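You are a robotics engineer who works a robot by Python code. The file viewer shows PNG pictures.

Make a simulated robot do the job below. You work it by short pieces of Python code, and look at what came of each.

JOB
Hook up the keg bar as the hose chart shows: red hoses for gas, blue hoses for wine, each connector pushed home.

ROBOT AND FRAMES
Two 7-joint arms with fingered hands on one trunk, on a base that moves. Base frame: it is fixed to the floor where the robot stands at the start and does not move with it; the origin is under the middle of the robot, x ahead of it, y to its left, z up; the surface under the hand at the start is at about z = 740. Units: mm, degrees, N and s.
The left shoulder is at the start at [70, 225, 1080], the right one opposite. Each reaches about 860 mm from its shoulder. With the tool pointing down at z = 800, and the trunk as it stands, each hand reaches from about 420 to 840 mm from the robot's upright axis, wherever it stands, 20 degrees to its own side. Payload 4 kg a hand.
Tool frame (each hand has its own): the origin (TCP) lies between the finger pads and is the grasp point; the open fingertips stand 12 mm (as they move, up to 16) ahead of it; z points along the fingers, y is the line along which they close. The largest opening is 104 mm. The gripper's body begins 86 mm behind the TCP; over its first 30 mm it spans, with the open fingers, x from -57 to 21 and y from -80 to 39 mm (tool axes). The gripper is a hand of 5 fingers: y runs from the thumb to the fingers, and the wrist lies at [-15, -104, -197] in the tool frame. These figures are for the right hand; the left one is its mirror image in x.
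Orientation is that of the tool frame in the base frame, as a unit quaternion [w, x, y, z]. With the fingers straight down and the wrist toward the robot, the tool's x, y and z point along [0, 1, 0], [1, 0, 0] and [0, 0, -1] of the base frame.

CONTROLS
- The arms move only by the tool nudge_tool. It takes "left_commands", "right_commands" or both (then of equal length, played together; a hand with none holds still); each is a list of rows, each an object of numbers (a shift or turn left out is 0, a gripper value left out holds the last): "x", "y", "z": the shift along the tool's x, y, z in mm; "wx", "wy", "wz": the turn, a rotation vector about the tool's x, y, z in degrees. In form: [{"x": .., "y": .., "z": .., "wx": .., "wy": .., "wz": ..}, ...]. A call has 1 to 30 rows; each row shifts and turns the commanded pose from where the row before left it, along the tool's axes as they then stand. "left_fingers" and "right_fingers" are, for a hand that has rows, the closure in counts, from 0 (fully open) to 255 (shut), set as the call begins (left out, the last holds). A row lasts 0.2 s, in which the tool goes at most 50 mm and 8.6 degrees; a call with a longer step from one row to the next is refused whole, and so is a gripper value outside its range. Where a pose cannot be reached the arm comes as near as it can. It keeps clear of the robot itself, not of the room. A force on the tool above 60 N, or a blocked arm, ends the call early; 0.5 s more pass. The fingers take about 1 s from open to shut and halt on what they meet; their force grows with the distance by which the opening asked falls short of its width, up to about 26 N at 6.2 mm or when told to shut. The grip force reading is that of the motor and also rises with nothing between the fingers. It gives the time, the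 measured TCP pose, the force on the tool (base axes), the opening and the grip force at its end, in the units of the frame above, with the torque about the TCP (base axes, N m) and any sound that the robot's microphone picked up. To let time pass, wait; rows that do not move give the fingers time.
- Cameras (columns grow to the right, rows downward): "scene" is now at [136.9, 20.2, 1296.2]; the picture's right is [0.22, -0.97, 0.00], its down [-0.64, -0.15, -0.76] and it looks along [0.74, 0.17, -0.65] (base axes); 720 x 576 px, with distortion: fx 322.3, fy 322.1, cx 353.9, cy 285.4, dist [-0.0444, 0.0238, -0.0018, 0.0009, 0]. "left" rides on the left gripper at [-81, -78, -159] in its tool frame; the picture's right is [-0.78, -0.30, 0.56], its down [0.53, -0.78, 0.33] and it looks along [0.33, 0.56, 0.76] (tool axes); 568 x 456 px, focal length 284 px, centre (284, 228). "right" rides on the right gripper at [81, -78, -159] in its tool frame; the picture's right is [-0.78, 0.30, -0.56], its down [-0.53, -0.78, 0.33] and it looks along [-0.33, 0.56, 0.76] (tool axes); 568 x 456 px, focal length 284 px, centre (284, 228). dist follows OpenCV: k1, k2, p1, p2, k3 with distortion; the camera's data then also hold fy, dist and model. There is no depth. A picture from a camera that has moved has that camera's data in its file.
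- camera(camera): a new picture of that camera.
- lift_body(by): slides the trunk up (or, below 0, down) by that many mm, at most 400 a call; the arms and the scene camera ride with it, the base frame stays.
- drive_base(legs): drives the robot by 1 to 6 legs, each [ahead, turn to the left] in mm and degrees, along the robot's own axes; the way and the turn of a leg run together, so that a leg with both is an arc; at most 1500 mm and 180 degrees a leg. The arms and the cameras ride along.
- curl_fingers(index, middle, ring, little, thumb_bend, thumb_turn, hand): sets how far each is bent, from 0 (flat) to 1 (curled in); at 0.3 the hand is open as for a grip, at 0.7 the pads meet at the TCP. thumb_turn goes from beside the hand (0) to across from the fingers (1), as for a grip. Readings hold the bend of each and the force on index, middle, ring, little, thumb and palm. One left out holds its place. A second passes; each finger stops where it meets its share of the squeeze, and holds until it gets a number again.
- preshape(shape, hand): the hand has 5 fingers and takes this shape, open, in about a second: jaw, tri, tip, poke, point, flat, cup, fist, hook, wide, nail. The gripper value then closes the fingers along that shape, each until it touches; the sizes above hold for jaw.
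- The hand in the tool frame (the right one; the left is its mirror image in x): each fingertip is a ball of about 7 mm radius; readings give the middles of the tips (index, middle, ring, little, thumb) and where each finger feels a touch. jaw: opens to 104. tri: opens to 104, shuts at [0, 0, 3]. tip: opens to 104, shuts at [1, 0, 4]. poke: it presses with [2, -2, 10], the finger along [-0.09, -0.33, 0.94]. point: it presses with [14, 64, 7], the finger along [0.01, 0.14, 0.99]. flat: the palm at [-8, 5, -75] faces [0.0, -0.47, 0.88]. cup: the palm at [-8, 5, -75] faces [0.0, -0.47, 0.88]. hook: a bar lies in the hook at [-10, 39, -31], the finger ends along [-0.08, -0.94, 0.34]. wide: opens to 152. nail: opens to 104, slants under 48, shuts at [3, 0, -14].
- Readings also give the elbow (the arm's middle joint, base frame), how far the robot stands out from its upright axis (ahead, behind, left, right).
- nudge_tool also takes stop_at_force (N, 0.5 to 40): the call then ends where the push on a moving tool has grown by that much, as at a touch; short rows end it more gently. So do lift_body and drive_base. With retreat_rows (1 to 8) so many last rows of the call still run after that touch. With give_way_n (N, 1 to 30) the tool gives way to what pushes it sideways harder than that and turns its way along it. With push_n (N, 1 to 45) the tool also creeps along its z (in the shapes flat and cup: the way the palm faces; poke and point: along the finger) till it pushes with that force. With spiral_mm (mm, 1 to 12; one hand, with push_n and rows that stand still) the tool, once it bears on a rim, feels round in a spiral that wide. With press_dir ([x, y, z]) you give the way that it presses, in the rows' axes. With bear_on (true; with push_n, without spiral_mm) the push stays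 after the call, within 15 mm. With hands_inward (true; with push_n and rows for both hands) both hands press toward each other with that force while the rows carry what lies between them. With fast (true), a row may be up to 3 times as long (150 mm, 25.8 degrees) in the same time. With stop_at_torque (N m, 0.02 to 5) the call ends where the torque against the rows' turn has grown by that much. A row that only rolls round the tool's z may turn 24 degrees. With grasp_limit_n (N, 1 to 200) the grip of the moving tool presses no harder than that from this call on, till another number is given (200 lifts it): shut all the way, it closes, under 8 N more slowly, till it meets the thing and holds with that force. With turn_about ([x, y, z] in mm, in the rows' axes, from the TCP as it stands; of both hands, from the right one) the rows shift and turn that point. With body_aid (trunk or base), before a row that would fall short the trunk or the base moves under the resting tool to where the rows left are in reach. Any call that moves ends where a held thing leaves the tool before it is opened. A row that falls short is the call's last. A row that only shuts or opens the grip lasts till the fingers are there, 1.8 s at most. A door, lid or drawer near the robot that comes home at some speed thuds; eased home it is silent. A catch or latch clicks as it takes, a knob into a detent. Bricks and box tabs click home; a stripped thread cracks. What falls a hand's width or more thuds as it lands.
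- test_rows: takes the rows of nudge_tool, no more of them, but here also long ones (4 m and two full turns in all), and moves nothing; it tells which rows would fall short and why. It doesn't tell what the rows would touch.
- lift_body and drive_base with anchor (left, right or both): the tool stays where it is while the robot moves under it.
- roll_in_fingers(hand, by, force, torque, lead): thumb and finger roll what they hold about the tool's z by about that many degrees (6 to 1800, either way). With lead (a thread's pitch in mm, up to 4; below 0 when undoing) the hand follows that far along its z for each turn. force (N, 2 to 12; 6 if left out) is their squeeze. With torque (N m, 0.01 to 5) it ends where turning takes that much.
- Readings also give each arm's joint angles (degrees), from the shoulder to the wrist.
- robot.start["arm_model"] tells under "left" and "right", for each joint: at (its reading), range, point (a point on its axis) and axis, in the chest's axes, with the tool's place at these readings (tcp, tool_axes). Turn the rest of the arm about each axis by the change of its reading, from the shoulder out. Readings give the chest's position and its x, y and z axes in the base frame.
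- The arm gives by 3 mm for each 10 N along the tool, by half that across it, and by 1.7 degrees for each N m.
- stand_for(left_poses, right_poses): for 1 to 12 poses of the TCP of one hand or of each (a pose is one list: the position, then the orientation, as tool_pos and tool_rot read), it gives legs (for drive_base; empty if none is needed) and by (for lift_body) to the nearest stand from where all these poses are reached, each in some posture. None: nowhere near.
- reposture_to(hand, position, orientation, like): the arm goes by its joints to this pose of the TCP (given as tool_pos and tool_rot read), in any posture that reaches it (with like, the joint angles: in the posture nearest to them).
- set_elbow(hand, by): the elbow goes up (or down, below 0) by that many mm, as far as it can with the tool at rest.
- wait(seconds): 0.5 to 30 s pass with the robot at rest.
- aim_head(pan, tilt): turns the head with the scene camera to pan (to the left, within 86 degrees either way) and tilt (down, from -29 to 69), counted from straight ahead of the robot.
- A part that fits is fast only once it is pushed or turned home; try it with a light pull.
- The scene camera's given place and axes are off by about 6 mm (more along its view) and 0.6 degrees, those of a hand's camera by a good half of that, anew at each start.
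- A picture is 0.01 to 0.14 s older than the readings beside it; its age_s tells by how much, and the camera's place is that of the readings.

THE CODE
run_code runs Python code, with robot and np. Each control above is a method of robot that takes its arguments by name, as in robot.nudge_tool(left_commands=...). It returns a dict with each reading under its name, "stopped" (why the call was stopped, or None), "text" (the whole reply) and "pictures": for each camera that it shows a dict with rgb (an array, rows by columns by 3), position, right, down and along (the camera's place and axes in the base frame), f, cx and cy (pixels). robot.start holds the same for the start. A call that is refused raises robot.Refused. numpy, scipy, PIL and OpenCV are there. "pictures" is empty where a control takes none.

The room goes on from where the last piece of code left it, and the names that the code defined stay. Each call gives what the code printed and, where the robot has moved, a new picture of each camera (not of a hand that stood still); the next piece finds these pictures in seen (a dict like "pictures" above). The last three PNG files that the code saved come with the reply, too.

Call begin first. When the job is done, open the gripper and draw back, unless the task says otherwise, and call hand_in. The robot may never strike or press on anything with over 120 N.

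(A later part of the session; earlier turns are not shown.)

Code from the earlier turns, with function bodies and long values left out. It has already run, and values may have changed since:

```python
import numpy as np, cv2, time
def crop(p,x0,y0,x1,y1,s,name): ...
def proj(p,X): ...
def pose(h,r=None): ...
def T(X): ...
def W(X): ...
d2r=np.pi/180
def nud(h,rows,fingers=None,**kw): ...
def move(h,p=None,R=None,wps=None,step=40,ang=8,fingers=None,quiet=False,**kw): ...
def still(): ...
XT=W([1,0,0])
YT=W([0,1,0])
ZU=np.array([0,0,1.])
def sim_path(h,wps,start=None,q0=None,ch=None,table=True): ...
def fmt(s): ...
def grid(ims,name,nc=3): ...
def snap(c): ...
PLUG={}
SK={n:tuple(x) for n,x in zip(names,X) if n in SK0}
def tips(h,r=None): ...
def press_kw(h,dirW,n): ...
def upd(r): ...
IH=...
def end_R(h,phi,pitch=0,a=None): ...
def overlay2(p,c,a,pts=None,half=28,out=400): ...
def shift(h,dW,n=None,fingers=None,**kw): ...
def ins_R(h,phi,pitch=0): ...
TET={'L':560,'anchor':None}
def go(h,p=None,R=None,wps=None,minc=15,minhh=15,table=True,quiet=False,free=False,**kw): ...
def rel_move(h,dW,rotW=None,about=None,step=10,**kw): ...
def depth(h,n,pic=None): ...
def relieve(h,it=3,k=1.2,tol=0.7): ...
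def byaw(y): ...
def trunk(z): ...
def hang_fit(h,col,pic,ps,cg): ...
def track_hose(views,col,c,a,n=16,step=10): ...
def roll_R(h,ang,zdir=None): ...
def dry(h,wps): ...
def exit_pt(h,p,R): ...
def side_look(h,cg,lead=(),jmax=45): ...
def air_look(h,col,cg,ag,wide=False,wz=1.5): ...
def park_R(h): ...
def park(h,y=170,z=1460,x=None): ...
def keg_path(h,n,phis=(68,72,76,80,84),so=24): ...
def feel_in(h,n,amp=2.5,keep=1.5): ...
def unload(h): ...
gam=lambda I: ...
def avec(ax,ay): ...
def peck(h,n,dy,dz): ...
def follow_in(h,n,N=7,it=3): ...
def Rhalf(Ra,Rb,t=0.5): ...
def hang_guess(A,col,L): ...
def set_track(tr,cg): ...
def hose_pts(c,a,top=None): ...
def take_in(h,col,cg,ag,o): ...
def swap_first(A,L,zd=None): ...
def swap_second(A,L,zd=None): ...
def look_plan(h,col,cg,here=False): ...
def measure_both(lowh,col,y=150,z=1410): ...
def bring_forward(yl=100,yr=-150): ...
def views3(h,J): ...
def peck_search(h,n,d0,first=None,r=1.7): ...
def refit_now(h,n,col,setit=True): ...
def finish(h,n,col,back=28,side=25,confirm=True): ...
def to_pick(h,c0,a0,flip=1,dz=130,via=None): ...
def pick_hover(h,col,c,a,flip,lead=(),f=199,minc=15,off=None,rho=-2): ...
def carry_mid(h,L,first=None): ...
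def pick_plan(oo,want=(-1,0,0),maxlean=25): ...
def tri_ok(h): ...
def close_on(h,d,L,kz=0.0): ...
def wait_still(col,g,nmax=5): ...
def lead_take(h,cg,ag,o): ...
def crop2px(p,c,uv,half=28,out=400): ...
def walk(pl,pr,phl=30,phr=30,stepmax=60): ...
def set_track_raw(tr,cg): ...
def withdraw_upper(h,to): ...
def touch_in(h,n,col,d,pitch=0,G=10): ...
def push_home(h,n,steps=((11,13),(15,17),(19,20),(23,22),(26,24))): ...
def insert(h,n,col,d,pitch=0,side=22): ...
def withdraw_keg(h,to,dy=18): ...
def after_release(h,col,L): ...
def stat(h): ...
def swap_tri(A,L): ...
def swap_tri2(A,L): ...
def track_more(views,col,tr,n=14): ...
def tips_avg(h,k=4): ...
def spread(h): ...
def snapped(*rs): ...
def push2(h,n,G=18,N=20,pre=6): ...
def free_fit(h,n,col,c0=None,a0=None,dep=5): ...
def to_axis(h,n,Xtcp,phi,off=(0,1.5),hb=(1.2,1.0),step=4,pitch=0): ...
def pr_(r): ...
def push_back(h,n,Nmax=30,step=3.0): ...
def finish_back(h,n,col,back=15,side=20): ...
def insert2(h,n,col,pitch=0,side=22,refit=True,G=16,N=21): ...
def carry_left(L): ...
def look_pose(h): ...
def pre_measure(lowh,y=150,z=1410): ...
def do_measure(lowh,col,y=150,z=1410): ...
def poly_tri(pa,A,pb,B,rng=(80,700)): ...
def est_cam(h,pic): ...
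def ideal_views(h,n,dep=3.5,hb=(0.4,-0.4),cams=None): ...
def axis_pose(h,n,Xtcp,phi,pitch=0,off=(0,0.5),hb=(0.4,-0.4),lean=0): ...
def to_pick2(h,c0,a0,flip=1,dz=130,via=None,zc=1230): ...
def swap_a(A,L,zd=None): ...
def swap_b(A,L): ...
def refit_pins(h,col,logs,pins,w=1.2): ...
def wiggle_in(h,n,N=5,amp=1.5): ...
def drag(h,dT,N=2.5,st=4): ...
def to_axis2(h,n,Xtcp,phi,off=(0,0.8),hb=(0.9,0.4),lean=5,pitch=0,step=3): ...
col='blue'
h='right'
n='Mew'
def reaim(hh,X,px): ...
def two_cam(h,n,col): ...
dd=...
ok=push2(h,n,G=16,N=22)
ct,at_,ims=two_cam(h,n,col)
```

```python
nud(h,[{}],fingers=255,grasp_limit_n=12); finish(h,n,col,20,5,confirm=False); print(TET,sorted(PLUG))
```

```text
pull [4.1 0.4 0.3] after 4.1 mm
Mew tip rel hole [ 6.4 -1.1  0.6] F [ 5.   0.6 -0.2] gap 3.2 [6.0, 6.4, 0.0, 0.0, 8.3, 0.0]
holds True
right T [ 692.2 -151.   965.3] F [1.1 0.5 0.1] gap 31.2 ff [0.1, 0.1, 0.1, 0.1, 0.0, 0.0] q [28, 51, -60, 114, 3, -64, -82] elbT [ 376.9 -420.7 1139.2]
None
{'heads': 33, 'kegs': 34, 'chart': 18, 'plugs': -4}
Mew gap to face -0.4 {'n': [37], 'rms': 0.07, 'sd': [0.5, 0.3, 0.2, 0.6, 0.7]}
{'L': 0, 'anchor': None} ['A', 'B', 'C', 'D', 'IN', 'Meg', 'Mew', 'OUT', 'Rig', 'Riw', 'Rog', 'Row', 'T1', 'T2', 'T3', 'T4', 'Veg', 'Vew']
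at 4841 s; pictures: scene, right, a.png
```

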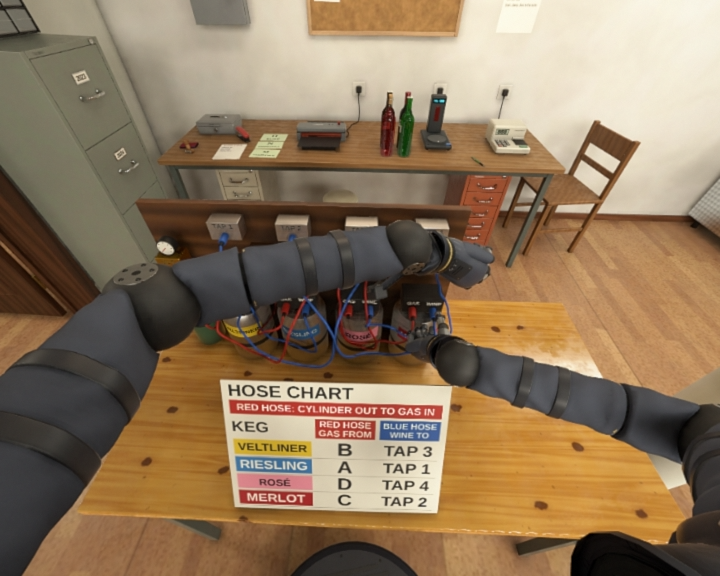

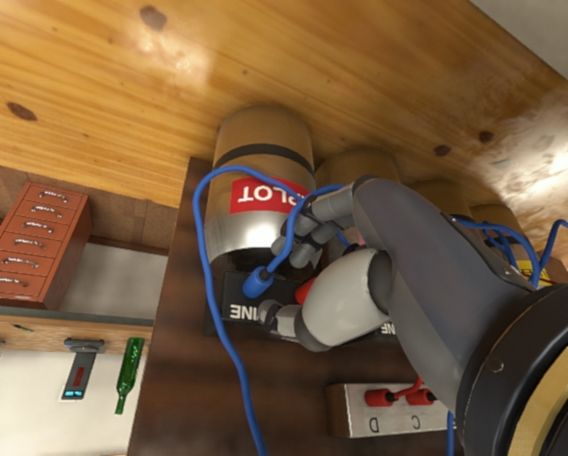

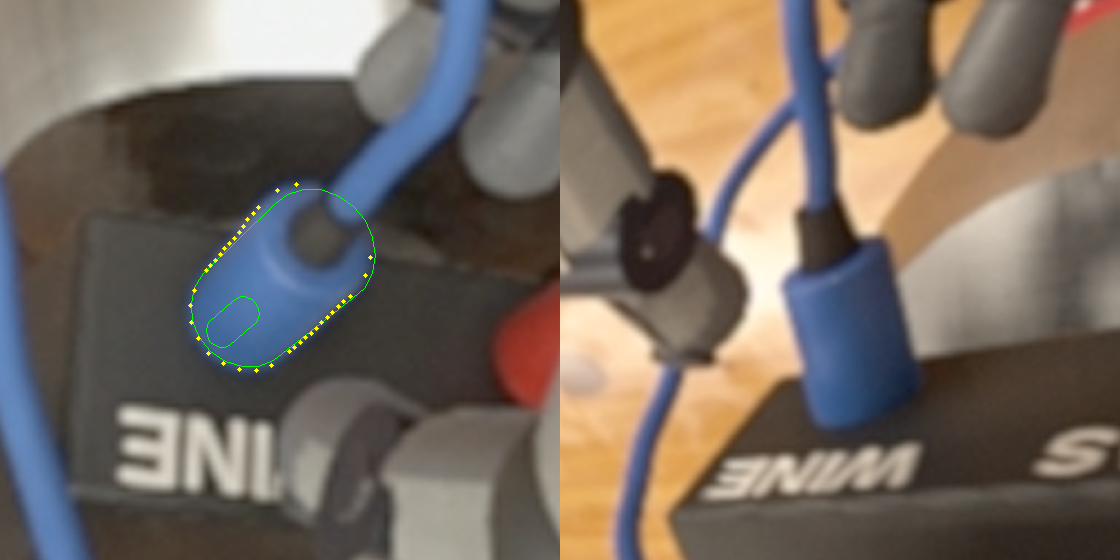

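```python
p,R=pose('left')
r=go('left',wps=[(p+W([-20,20,90]),R),(W([660,200,1290]),ins_R('left',30))],free=True,step=20,stop_at_force=3); print(r['stopped'])
p,R=pose(h); print(np.round([T(p+R@t) for t in tips(h)],0).tolist())
wps=[(p-XT*7+YT*13+ZU*8,R),(p-XT*10+YT*15+ZU*60,R),(p-XT*18+YT*6+ZU*115,R)]
print(fmt(sim_path(h,wps)))
r=move(h,wps=wps,step=7,stop_at_force=2.5); print(r['stopped'])
```

```text
left T [ 662.   200.1 1288.8] F [0.2 0.3 0. ] gap 32.4 ff [0.1, 0.0, 0.0, 0.1, 0.1, 0.0] q [93, 49, -82, 119, 61, -45, -67] elbT [ 296.6  515.6 1348.1]
None
[[695.0, -153.0, 940.0], [696.0, -135.0, 947.0], [642.0, -123.0, 986.0], [638.0, -112.0, 992.0], [697.0, -159.0, 988.0]]
hand 2 plugs#28 arm 48 self 176 hh 265 jump 3 m 14 fail None q [38, 56, -57, 130, 16, -80, -86]
right T [ 673.8 -144.9 1079.6] F [-0.6  0.7  0.1] gap 30.9 ff [0.0, 0.0, 0.0, 0.1, 0.0, 0.0] q [36, 55, -55, 130, 16, -80, -87] elbT [ 396.1 -430.1 1174.3]
None
at 4865 s; pictures: scene, right, left
```

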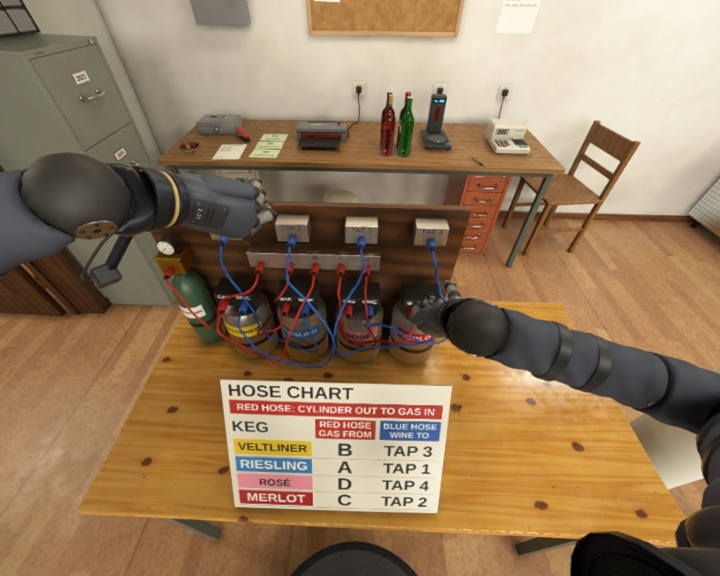

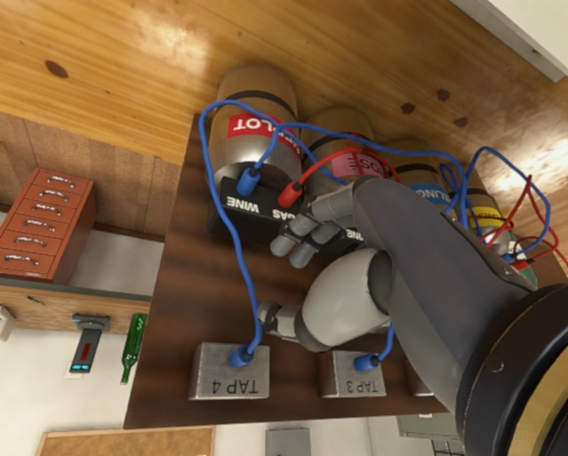

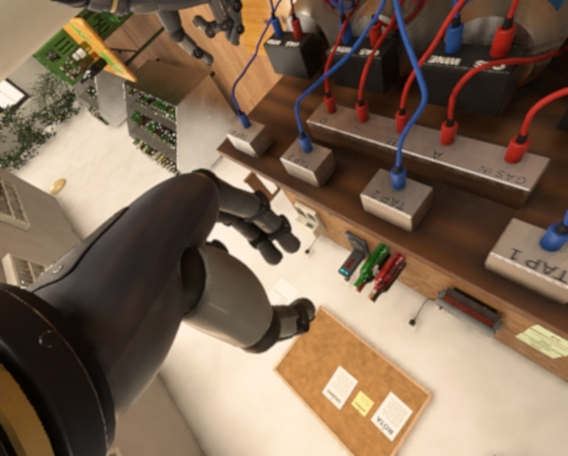

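```python
r=go(h,wps=[(W([660,-155,1160]),Rhalf(pose(h)[1],end_R(h,40))),(W([670,-170,1270]),end_R(h,35))],free=True,step=15,stop_at_force=3); print(r['stopped'])
upd(robot.aim_head(pan=-5,tilt=45)); still(); ps=snap('scene')
crop(ps,160,195,500,395,5,'a.png'); crop(ps,220,365,490,530,4,'b.png')
```

```text
right T [ 670.3 -168.7 1270.9] F [ 0.9 -0.1  0.1] gap 30.9 ff [0.0, 0.1, 0.0, 0.0, 0.0, 0.0] q [36, 84, -31, 139, 41, -42, -66] elbT [ 327.1 -519.2 1306.5]
None
at 4875 s; pictures: scene, right, a.png, b.png
```

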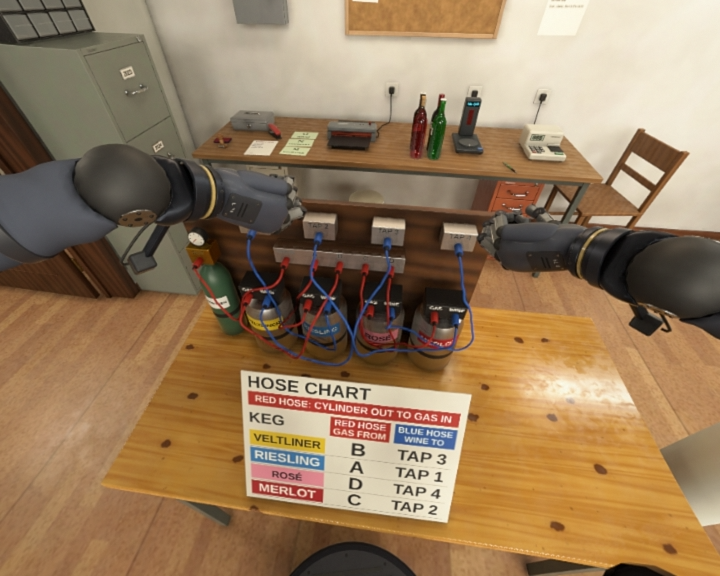

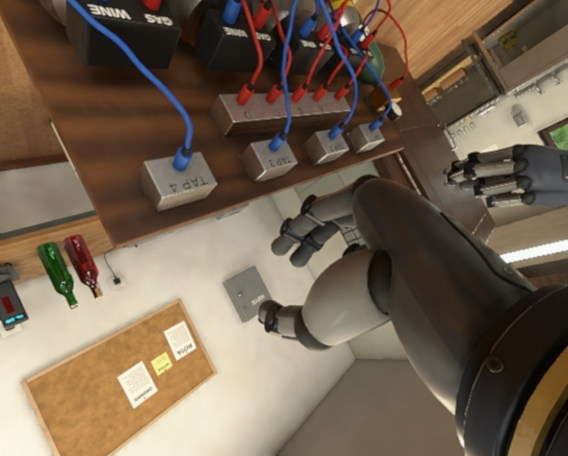

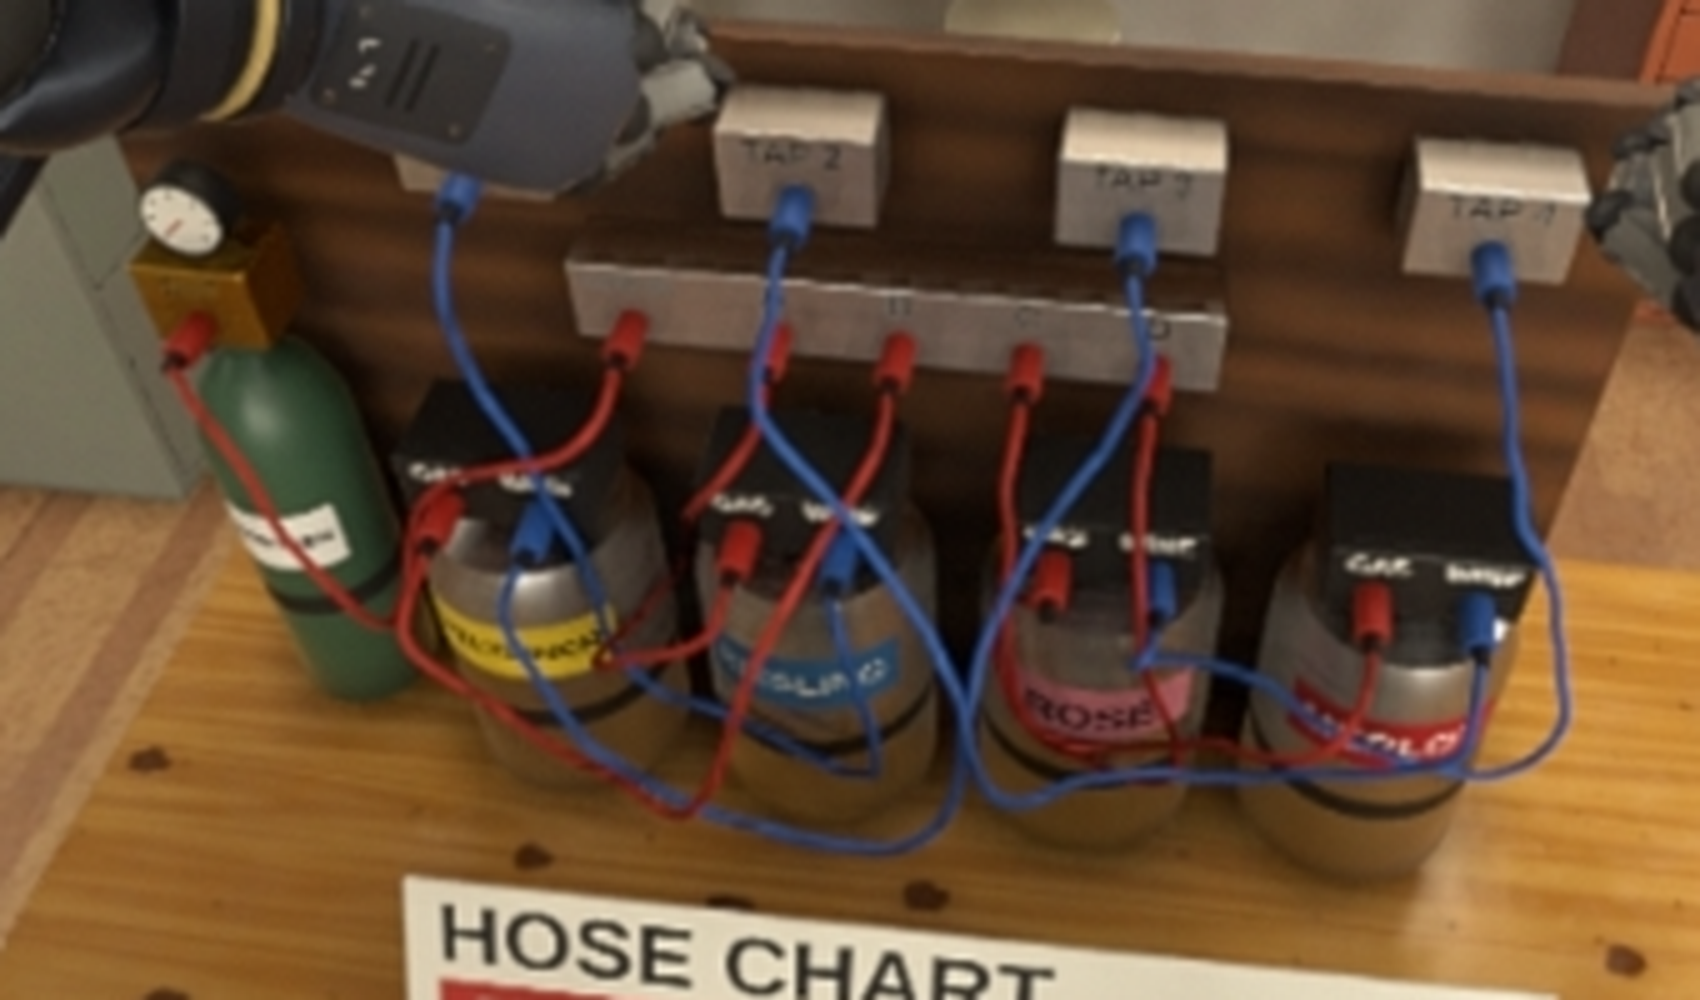

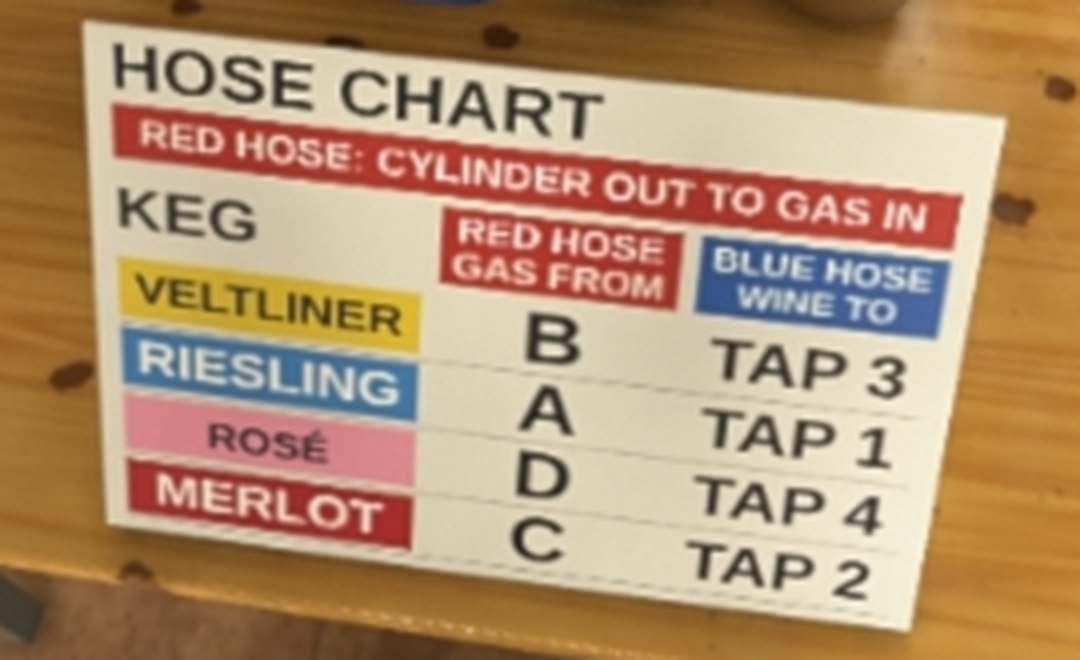

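```python
import io,contextlib
SEAT={}
def seat_scan(hh):
    still(); pic=snap(hh); q=est_cam(hh,pic)
    for n_,col_ in PLUG.items():
        X=W(SK[n_])-XT*13; uv=proj(q,X); v=X-q['position']; dist=np.linalg.norm(v)
        if v@q['along']<0 or not(22<uv[0]<546 and 18<uv[1]<438) or dist>400: continue
        u=uv[0] if hh=='right' else 568-uv[0]
        if (u>270 and uv[1]>170 and u>250): continue
        ang=np.degrees(np.arccos(abs(v@XT)/dist))
        sc=ang/dist
        if n_ not in SEAT or sc>SEAT[n_][0]:
            I=gam(overlay2(q,W(SK[n_])+W([-13,0.6,0.3]),XT,None,30,280)).copy(); cv2.putText(I,'%s %d'%(n_,ang),(4,18),0,0.6,(255,255,0),1); SEAT[n_]=(sc,I,ang,dist)
def tiltR(hh,phi,pitch): return end_R(hh,phi,pitch)
upd(robot.set_elbow(hand='right',by=-70))
go('left',W([660,420,1290]),end_R('left',50,10),free=True,quiet=True); seat_scan('left')
for y in (-170,-60,50,150):
    go('right',W([720,y,1225]),end_R('right',45,25),free=True,quiet=True,step=25); seat_scan('right')
print({k:(int(v[2]),int(v[3])) for k,v in SEAT.items()},[k for k in PLUG if k not in SEAT])
```

```text
SHORT by 4.1 mm 0.4 deg
{'OUT': (50, 398), 'T4': (48, 313), 'Mew': (65, 366), 'D': (51, 338), 'Meg': (66, 372), 'T3': (51, 336), 'Row': (65, 369), 'Rog': (66, 366), 'C': (51, 333), 'B': (52, 343), 'A': (55, 363), 'Rig': (68, 398), 'Riw': (67, 382), 'IN': (58, 396), 'T2': (46, 304)} ['Vew', 'T1', 'Veg']
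at 4886 s; pictures: scene, right, left
```

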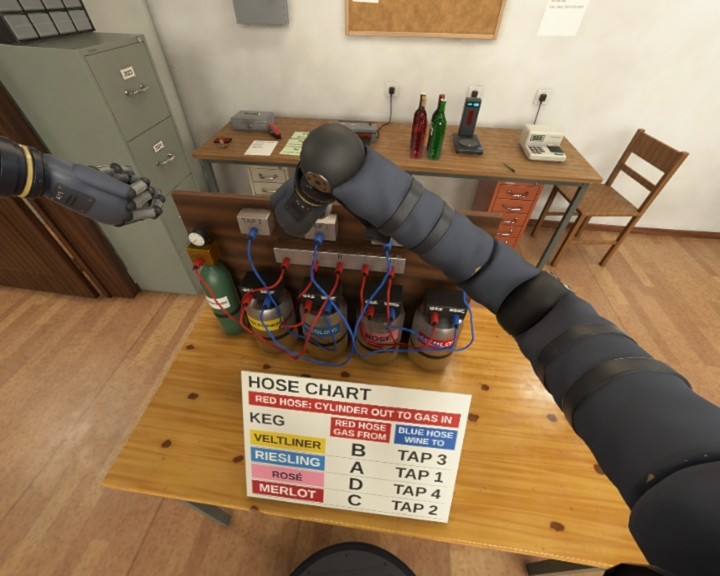

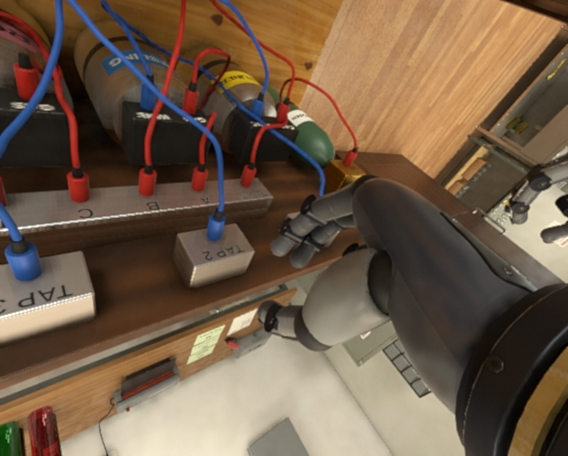

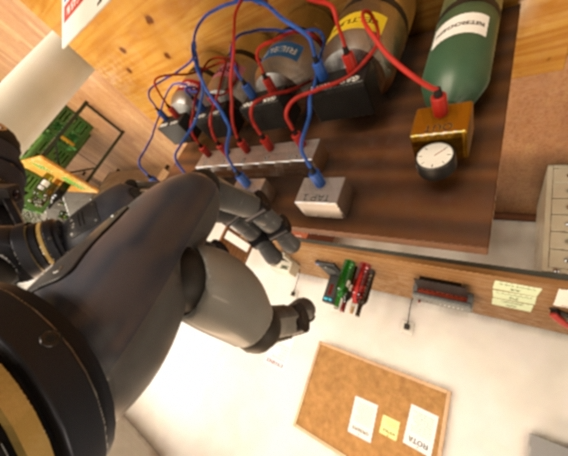

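```python
go('right',W([680,-170,1290]),end_R('right',35),free=True,quiet=True,step=30)
for y,z in ((400,1205),(290,1215),(180,1220)):
    go('left',W([715,y,z]),end_R('left',45,25),free=True,quiet=True,step=25); seat_scan('left')
order=['OUT','IN','A','B','C','D','Veg','Vew','Rig','Riw','Rog','Row','Meg','Mew','T1','T2','T3','T4']
print([k for k in order if k not in SEAT])
grid([SEAT[k][1] for k in order if k in SEAT],'a.png',6)
```

```text
[]
at 4896 s; pictures: scene, right, left, a.png
```

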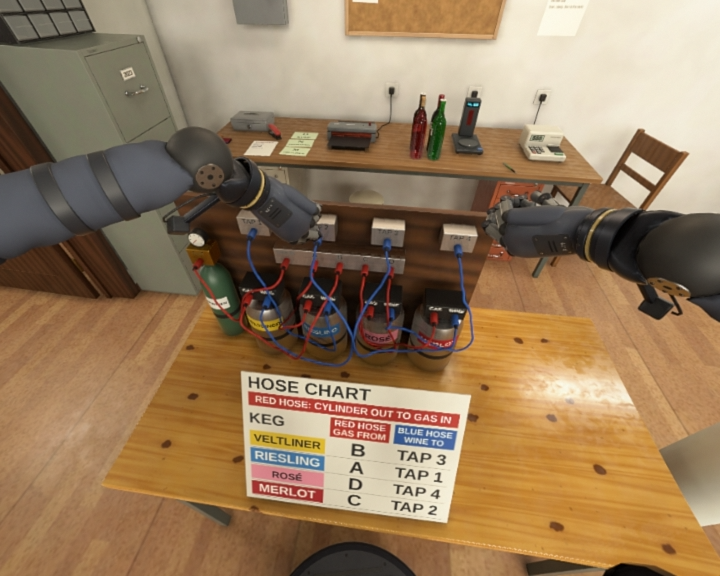

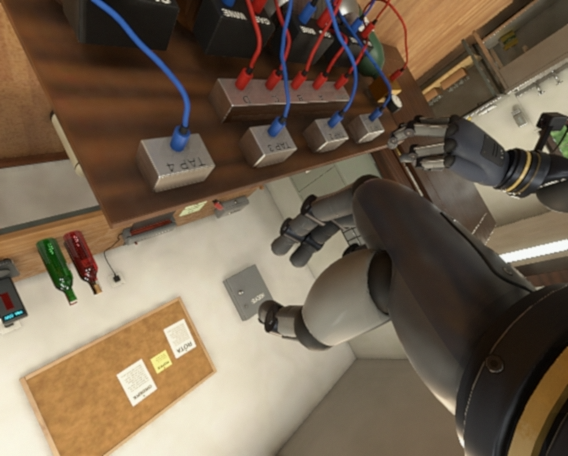

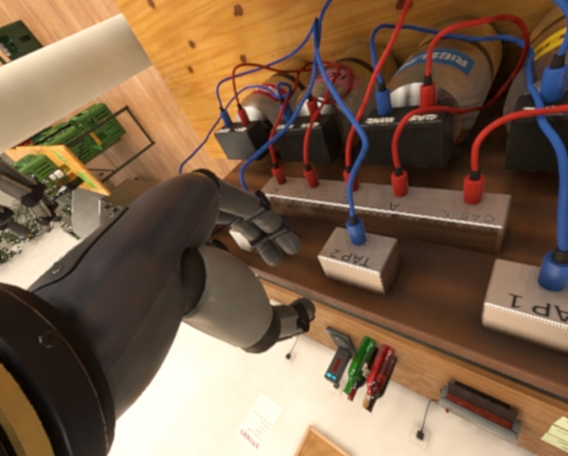

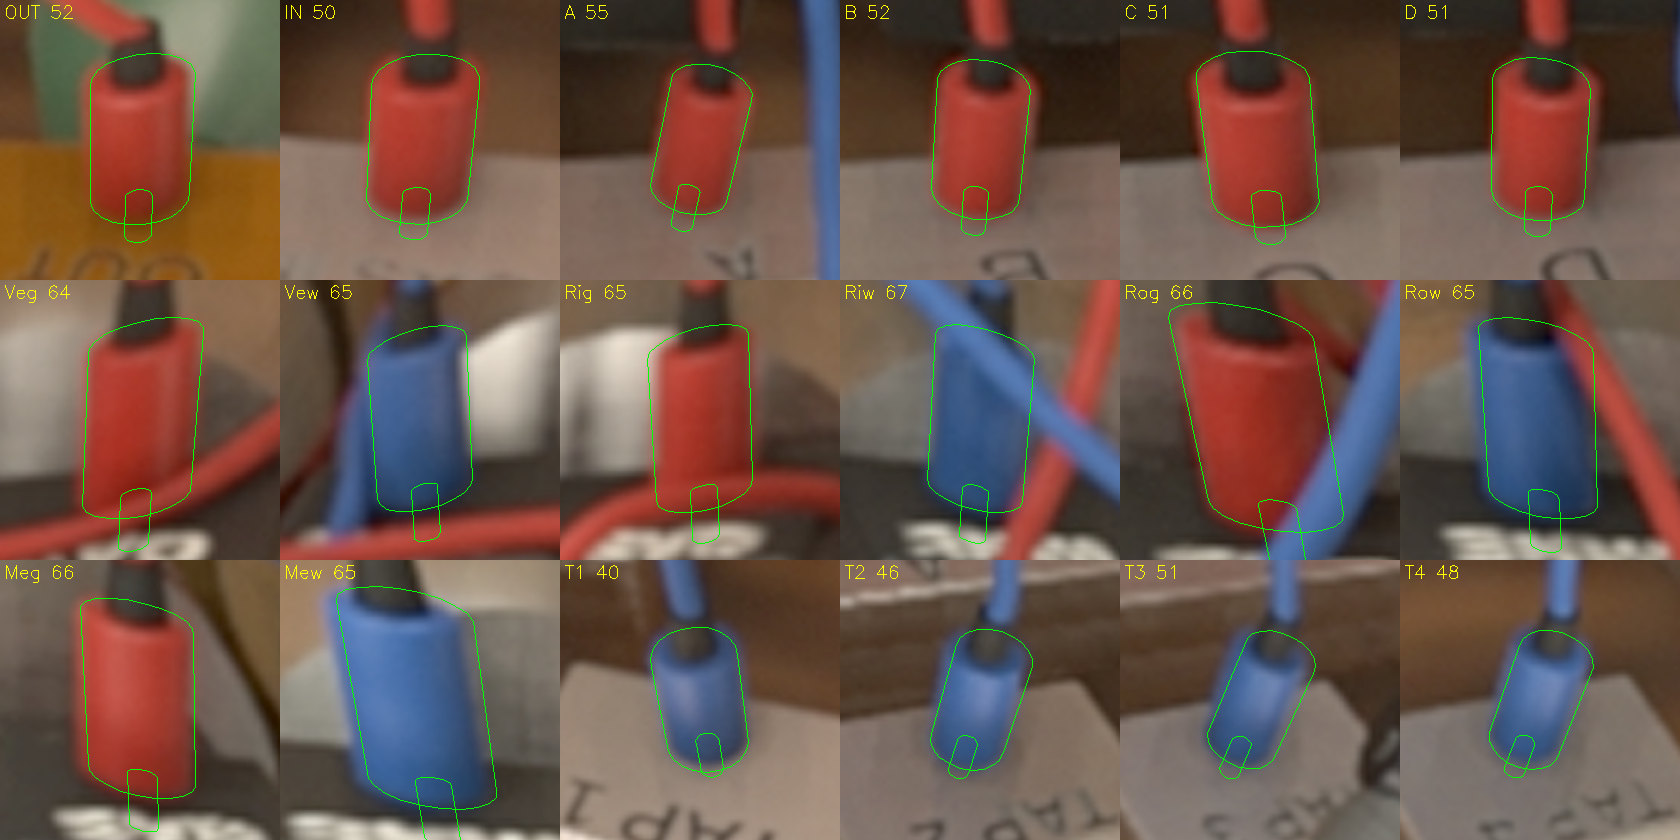

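```python
go('left',W([640,280,1330]),end_R('left',35),free=True)
go('right',W([650,-260,1330]),end_R('right',35),free=True)
trunk(1420)
r=nud('left',[{}]*6,fingers=0)
r=nud('right',[{}]*6,fingers=0)
r=robot.wait(seconds=1)
print(r['text'])
```

```text
left T [ 638.8  278.9 1331.2] F [-0.1  0.2  0.3] gap 32.4 ff [0.1, 0.1, 0.1, 0.1, 0.0, 0.0] q [94, 65, -80, 120, 78, -33, -98] elbT [ 207.3  554.  1345.8]
right T [ 649.  -260.4 1331.9] F [-0.7  0.  -0.2] gap 30.9 ff [0.0, 0.1, 0.0, 0.0, 0.1, 0.0] q [33, 123, -34, 136, 54, -5, -60] elbT [ 198.7 -494.6 1489.9]
t: 4911.9
left_tool_pos: [583.9, 387.1, 1416.3]
left_tool_rot: [-0.269, 0.693, -0.157, 0.65]
left_force: [0.4, -0.3, 0.2]
left_mean force: [-0.19, -0.22, 0.06]
left_torque: [-0.05, 0.0, -0.02]
left_finger_gap: 97.2
left_grip_force: 0.1
left_shape: tri
left_bend: [0.31, 0.3, 0.95, 0.96, 0.34, 0.97]
left_finger forces: [0.1, 0.0, 0.0, 0.1, 0.0, 0.0]
left_fingertips: [[-8.0, 58.0, 2.7], [8.2, 58.6, 3.7], [25.2, -7.3, -55.2], [36.6, -8.2, -61.4], [-0.2, -59.5, 2.0]]
left_joint angles: [94.8, 65.2, -81.8, 120.4, 77.3, -32.8, -97.1]
left_elbow: [111.8, 579.5, 1435.2]
right_tool_pos: [683.8, -144.1, 1415.9]
right_tool_rot: [0.692, -0.269, 0.651, -0.156]
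right_force: [0.1, -0.3, -0.3]
right_mean force: [-0.06, -0.16, -0.07]
right_torque: [-0.01, 0.02, 0.0]
right_finger_gap: 101.3
right_grip_force: 0.1
right_shape: tri
right_bend: [0.31, 0.3, 0.95, 0.96, 0.33, 0.98]
right_finger forces: [0.1, 0.0, 0.0, 0.1, 0.0, 0.1]
right_fingertips: [[9.3, 58.7, 2.4], [-8.8, 59.8, 4.3], [-24.6, -7.1, -55.7], [-36.1, -9.1, -61.6], [0.2, -58.6, 2.0]]
right_joint angles: [32.7, 123.2, -34.5, 136.0, 53.2, -5.2, -59.4]
right_elbow: [282.4, -458.3, 1572.5]
trunk travel left (down, up): [-915.0, 25.0]
robot x, y, heading: [99.3, 19.1, 22.1]
stands out: [610.0, 270.0, 586.0, 585.0]
chest position: [98.3, 18.3, 1420.1]
chest axes: [[0.9256, 0.3786, -0.0001], [-0.3786, 0.9256, 0.0], [0.0001, 0.0, 1.0]]
head pan, tilt: [-5.1, 45.1]
at 4912 s; pictures: scene, right, left
```

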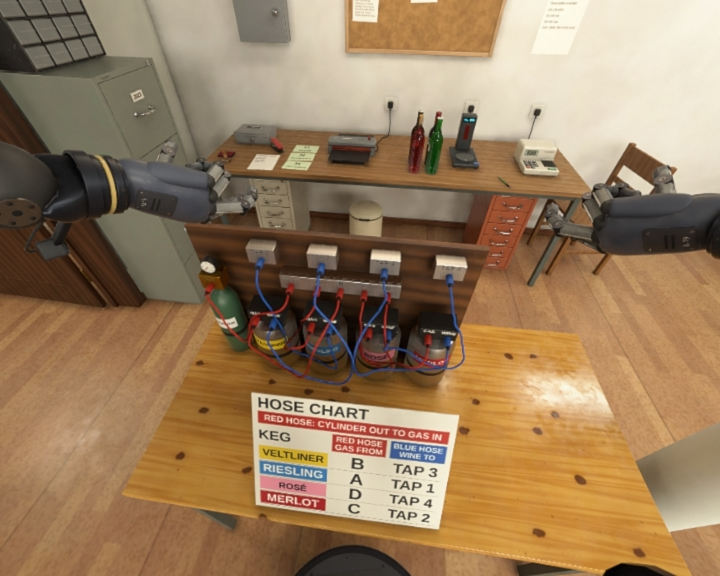

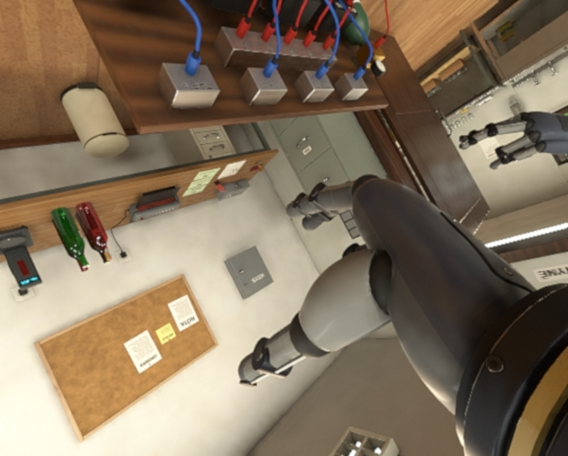

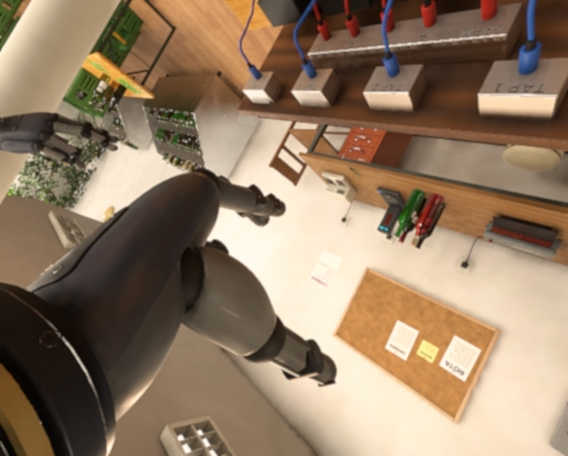

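```python
robot.wait(seconds=5)
p=robot.camera(camera='scene')['pictures']['scene']
from PIL import Image
im=Image.fromarray(p['rgb'].astype('uint8')).crop((180,215,500,405)).resize((1280,760),Image.LANCZOS)
im.save('final.png')
```

```text
at 4920 s; pictures: scene, final.png
```

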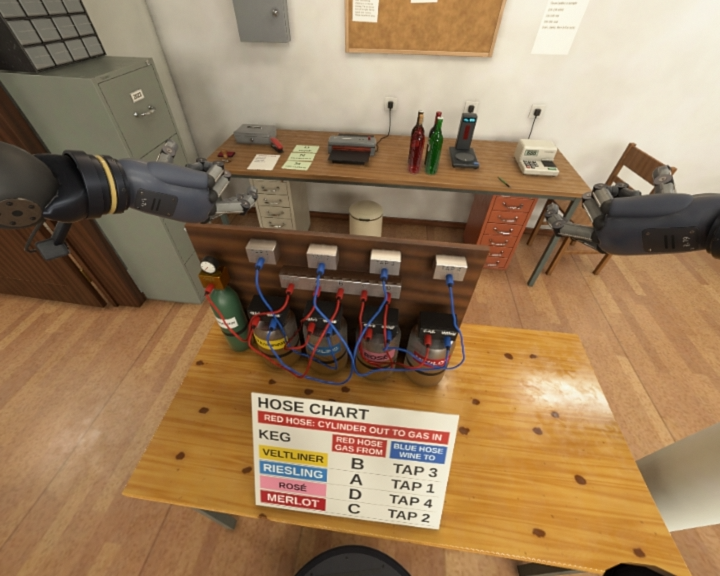

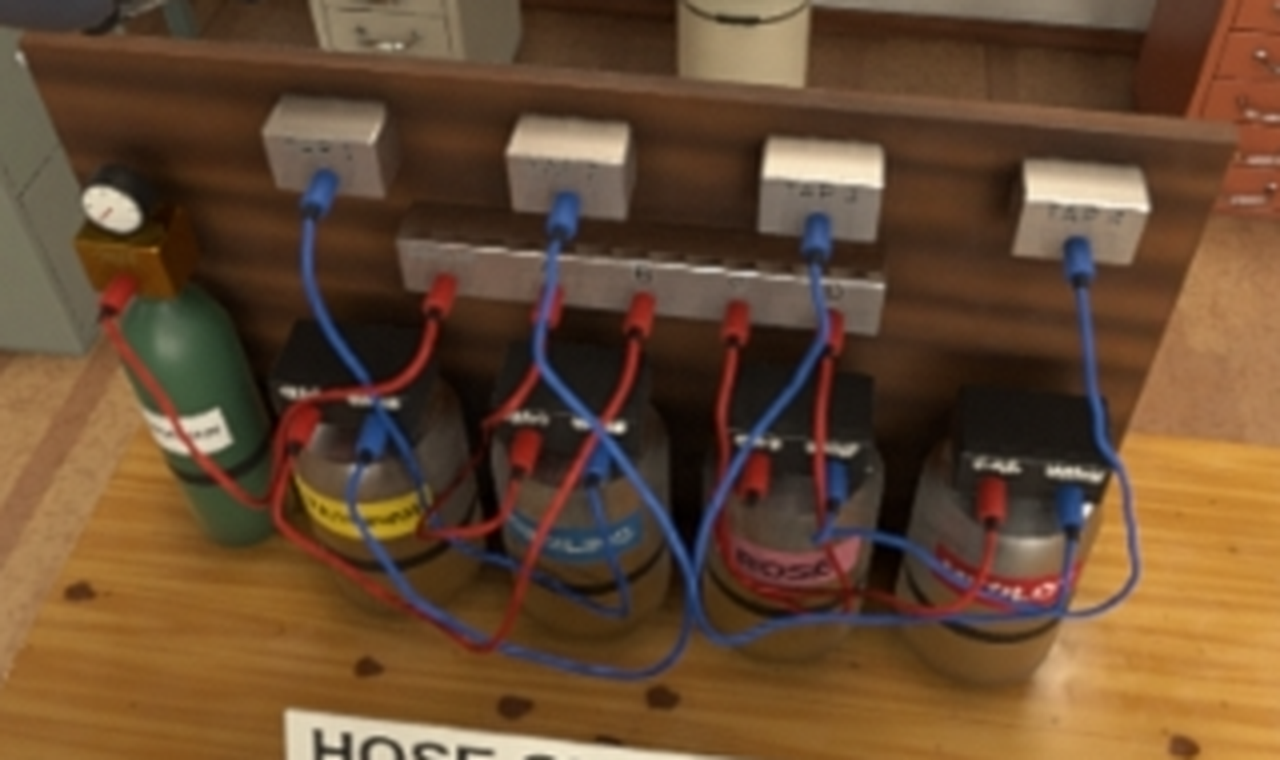

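Request:
hand_in()

```text
Handed in.
```

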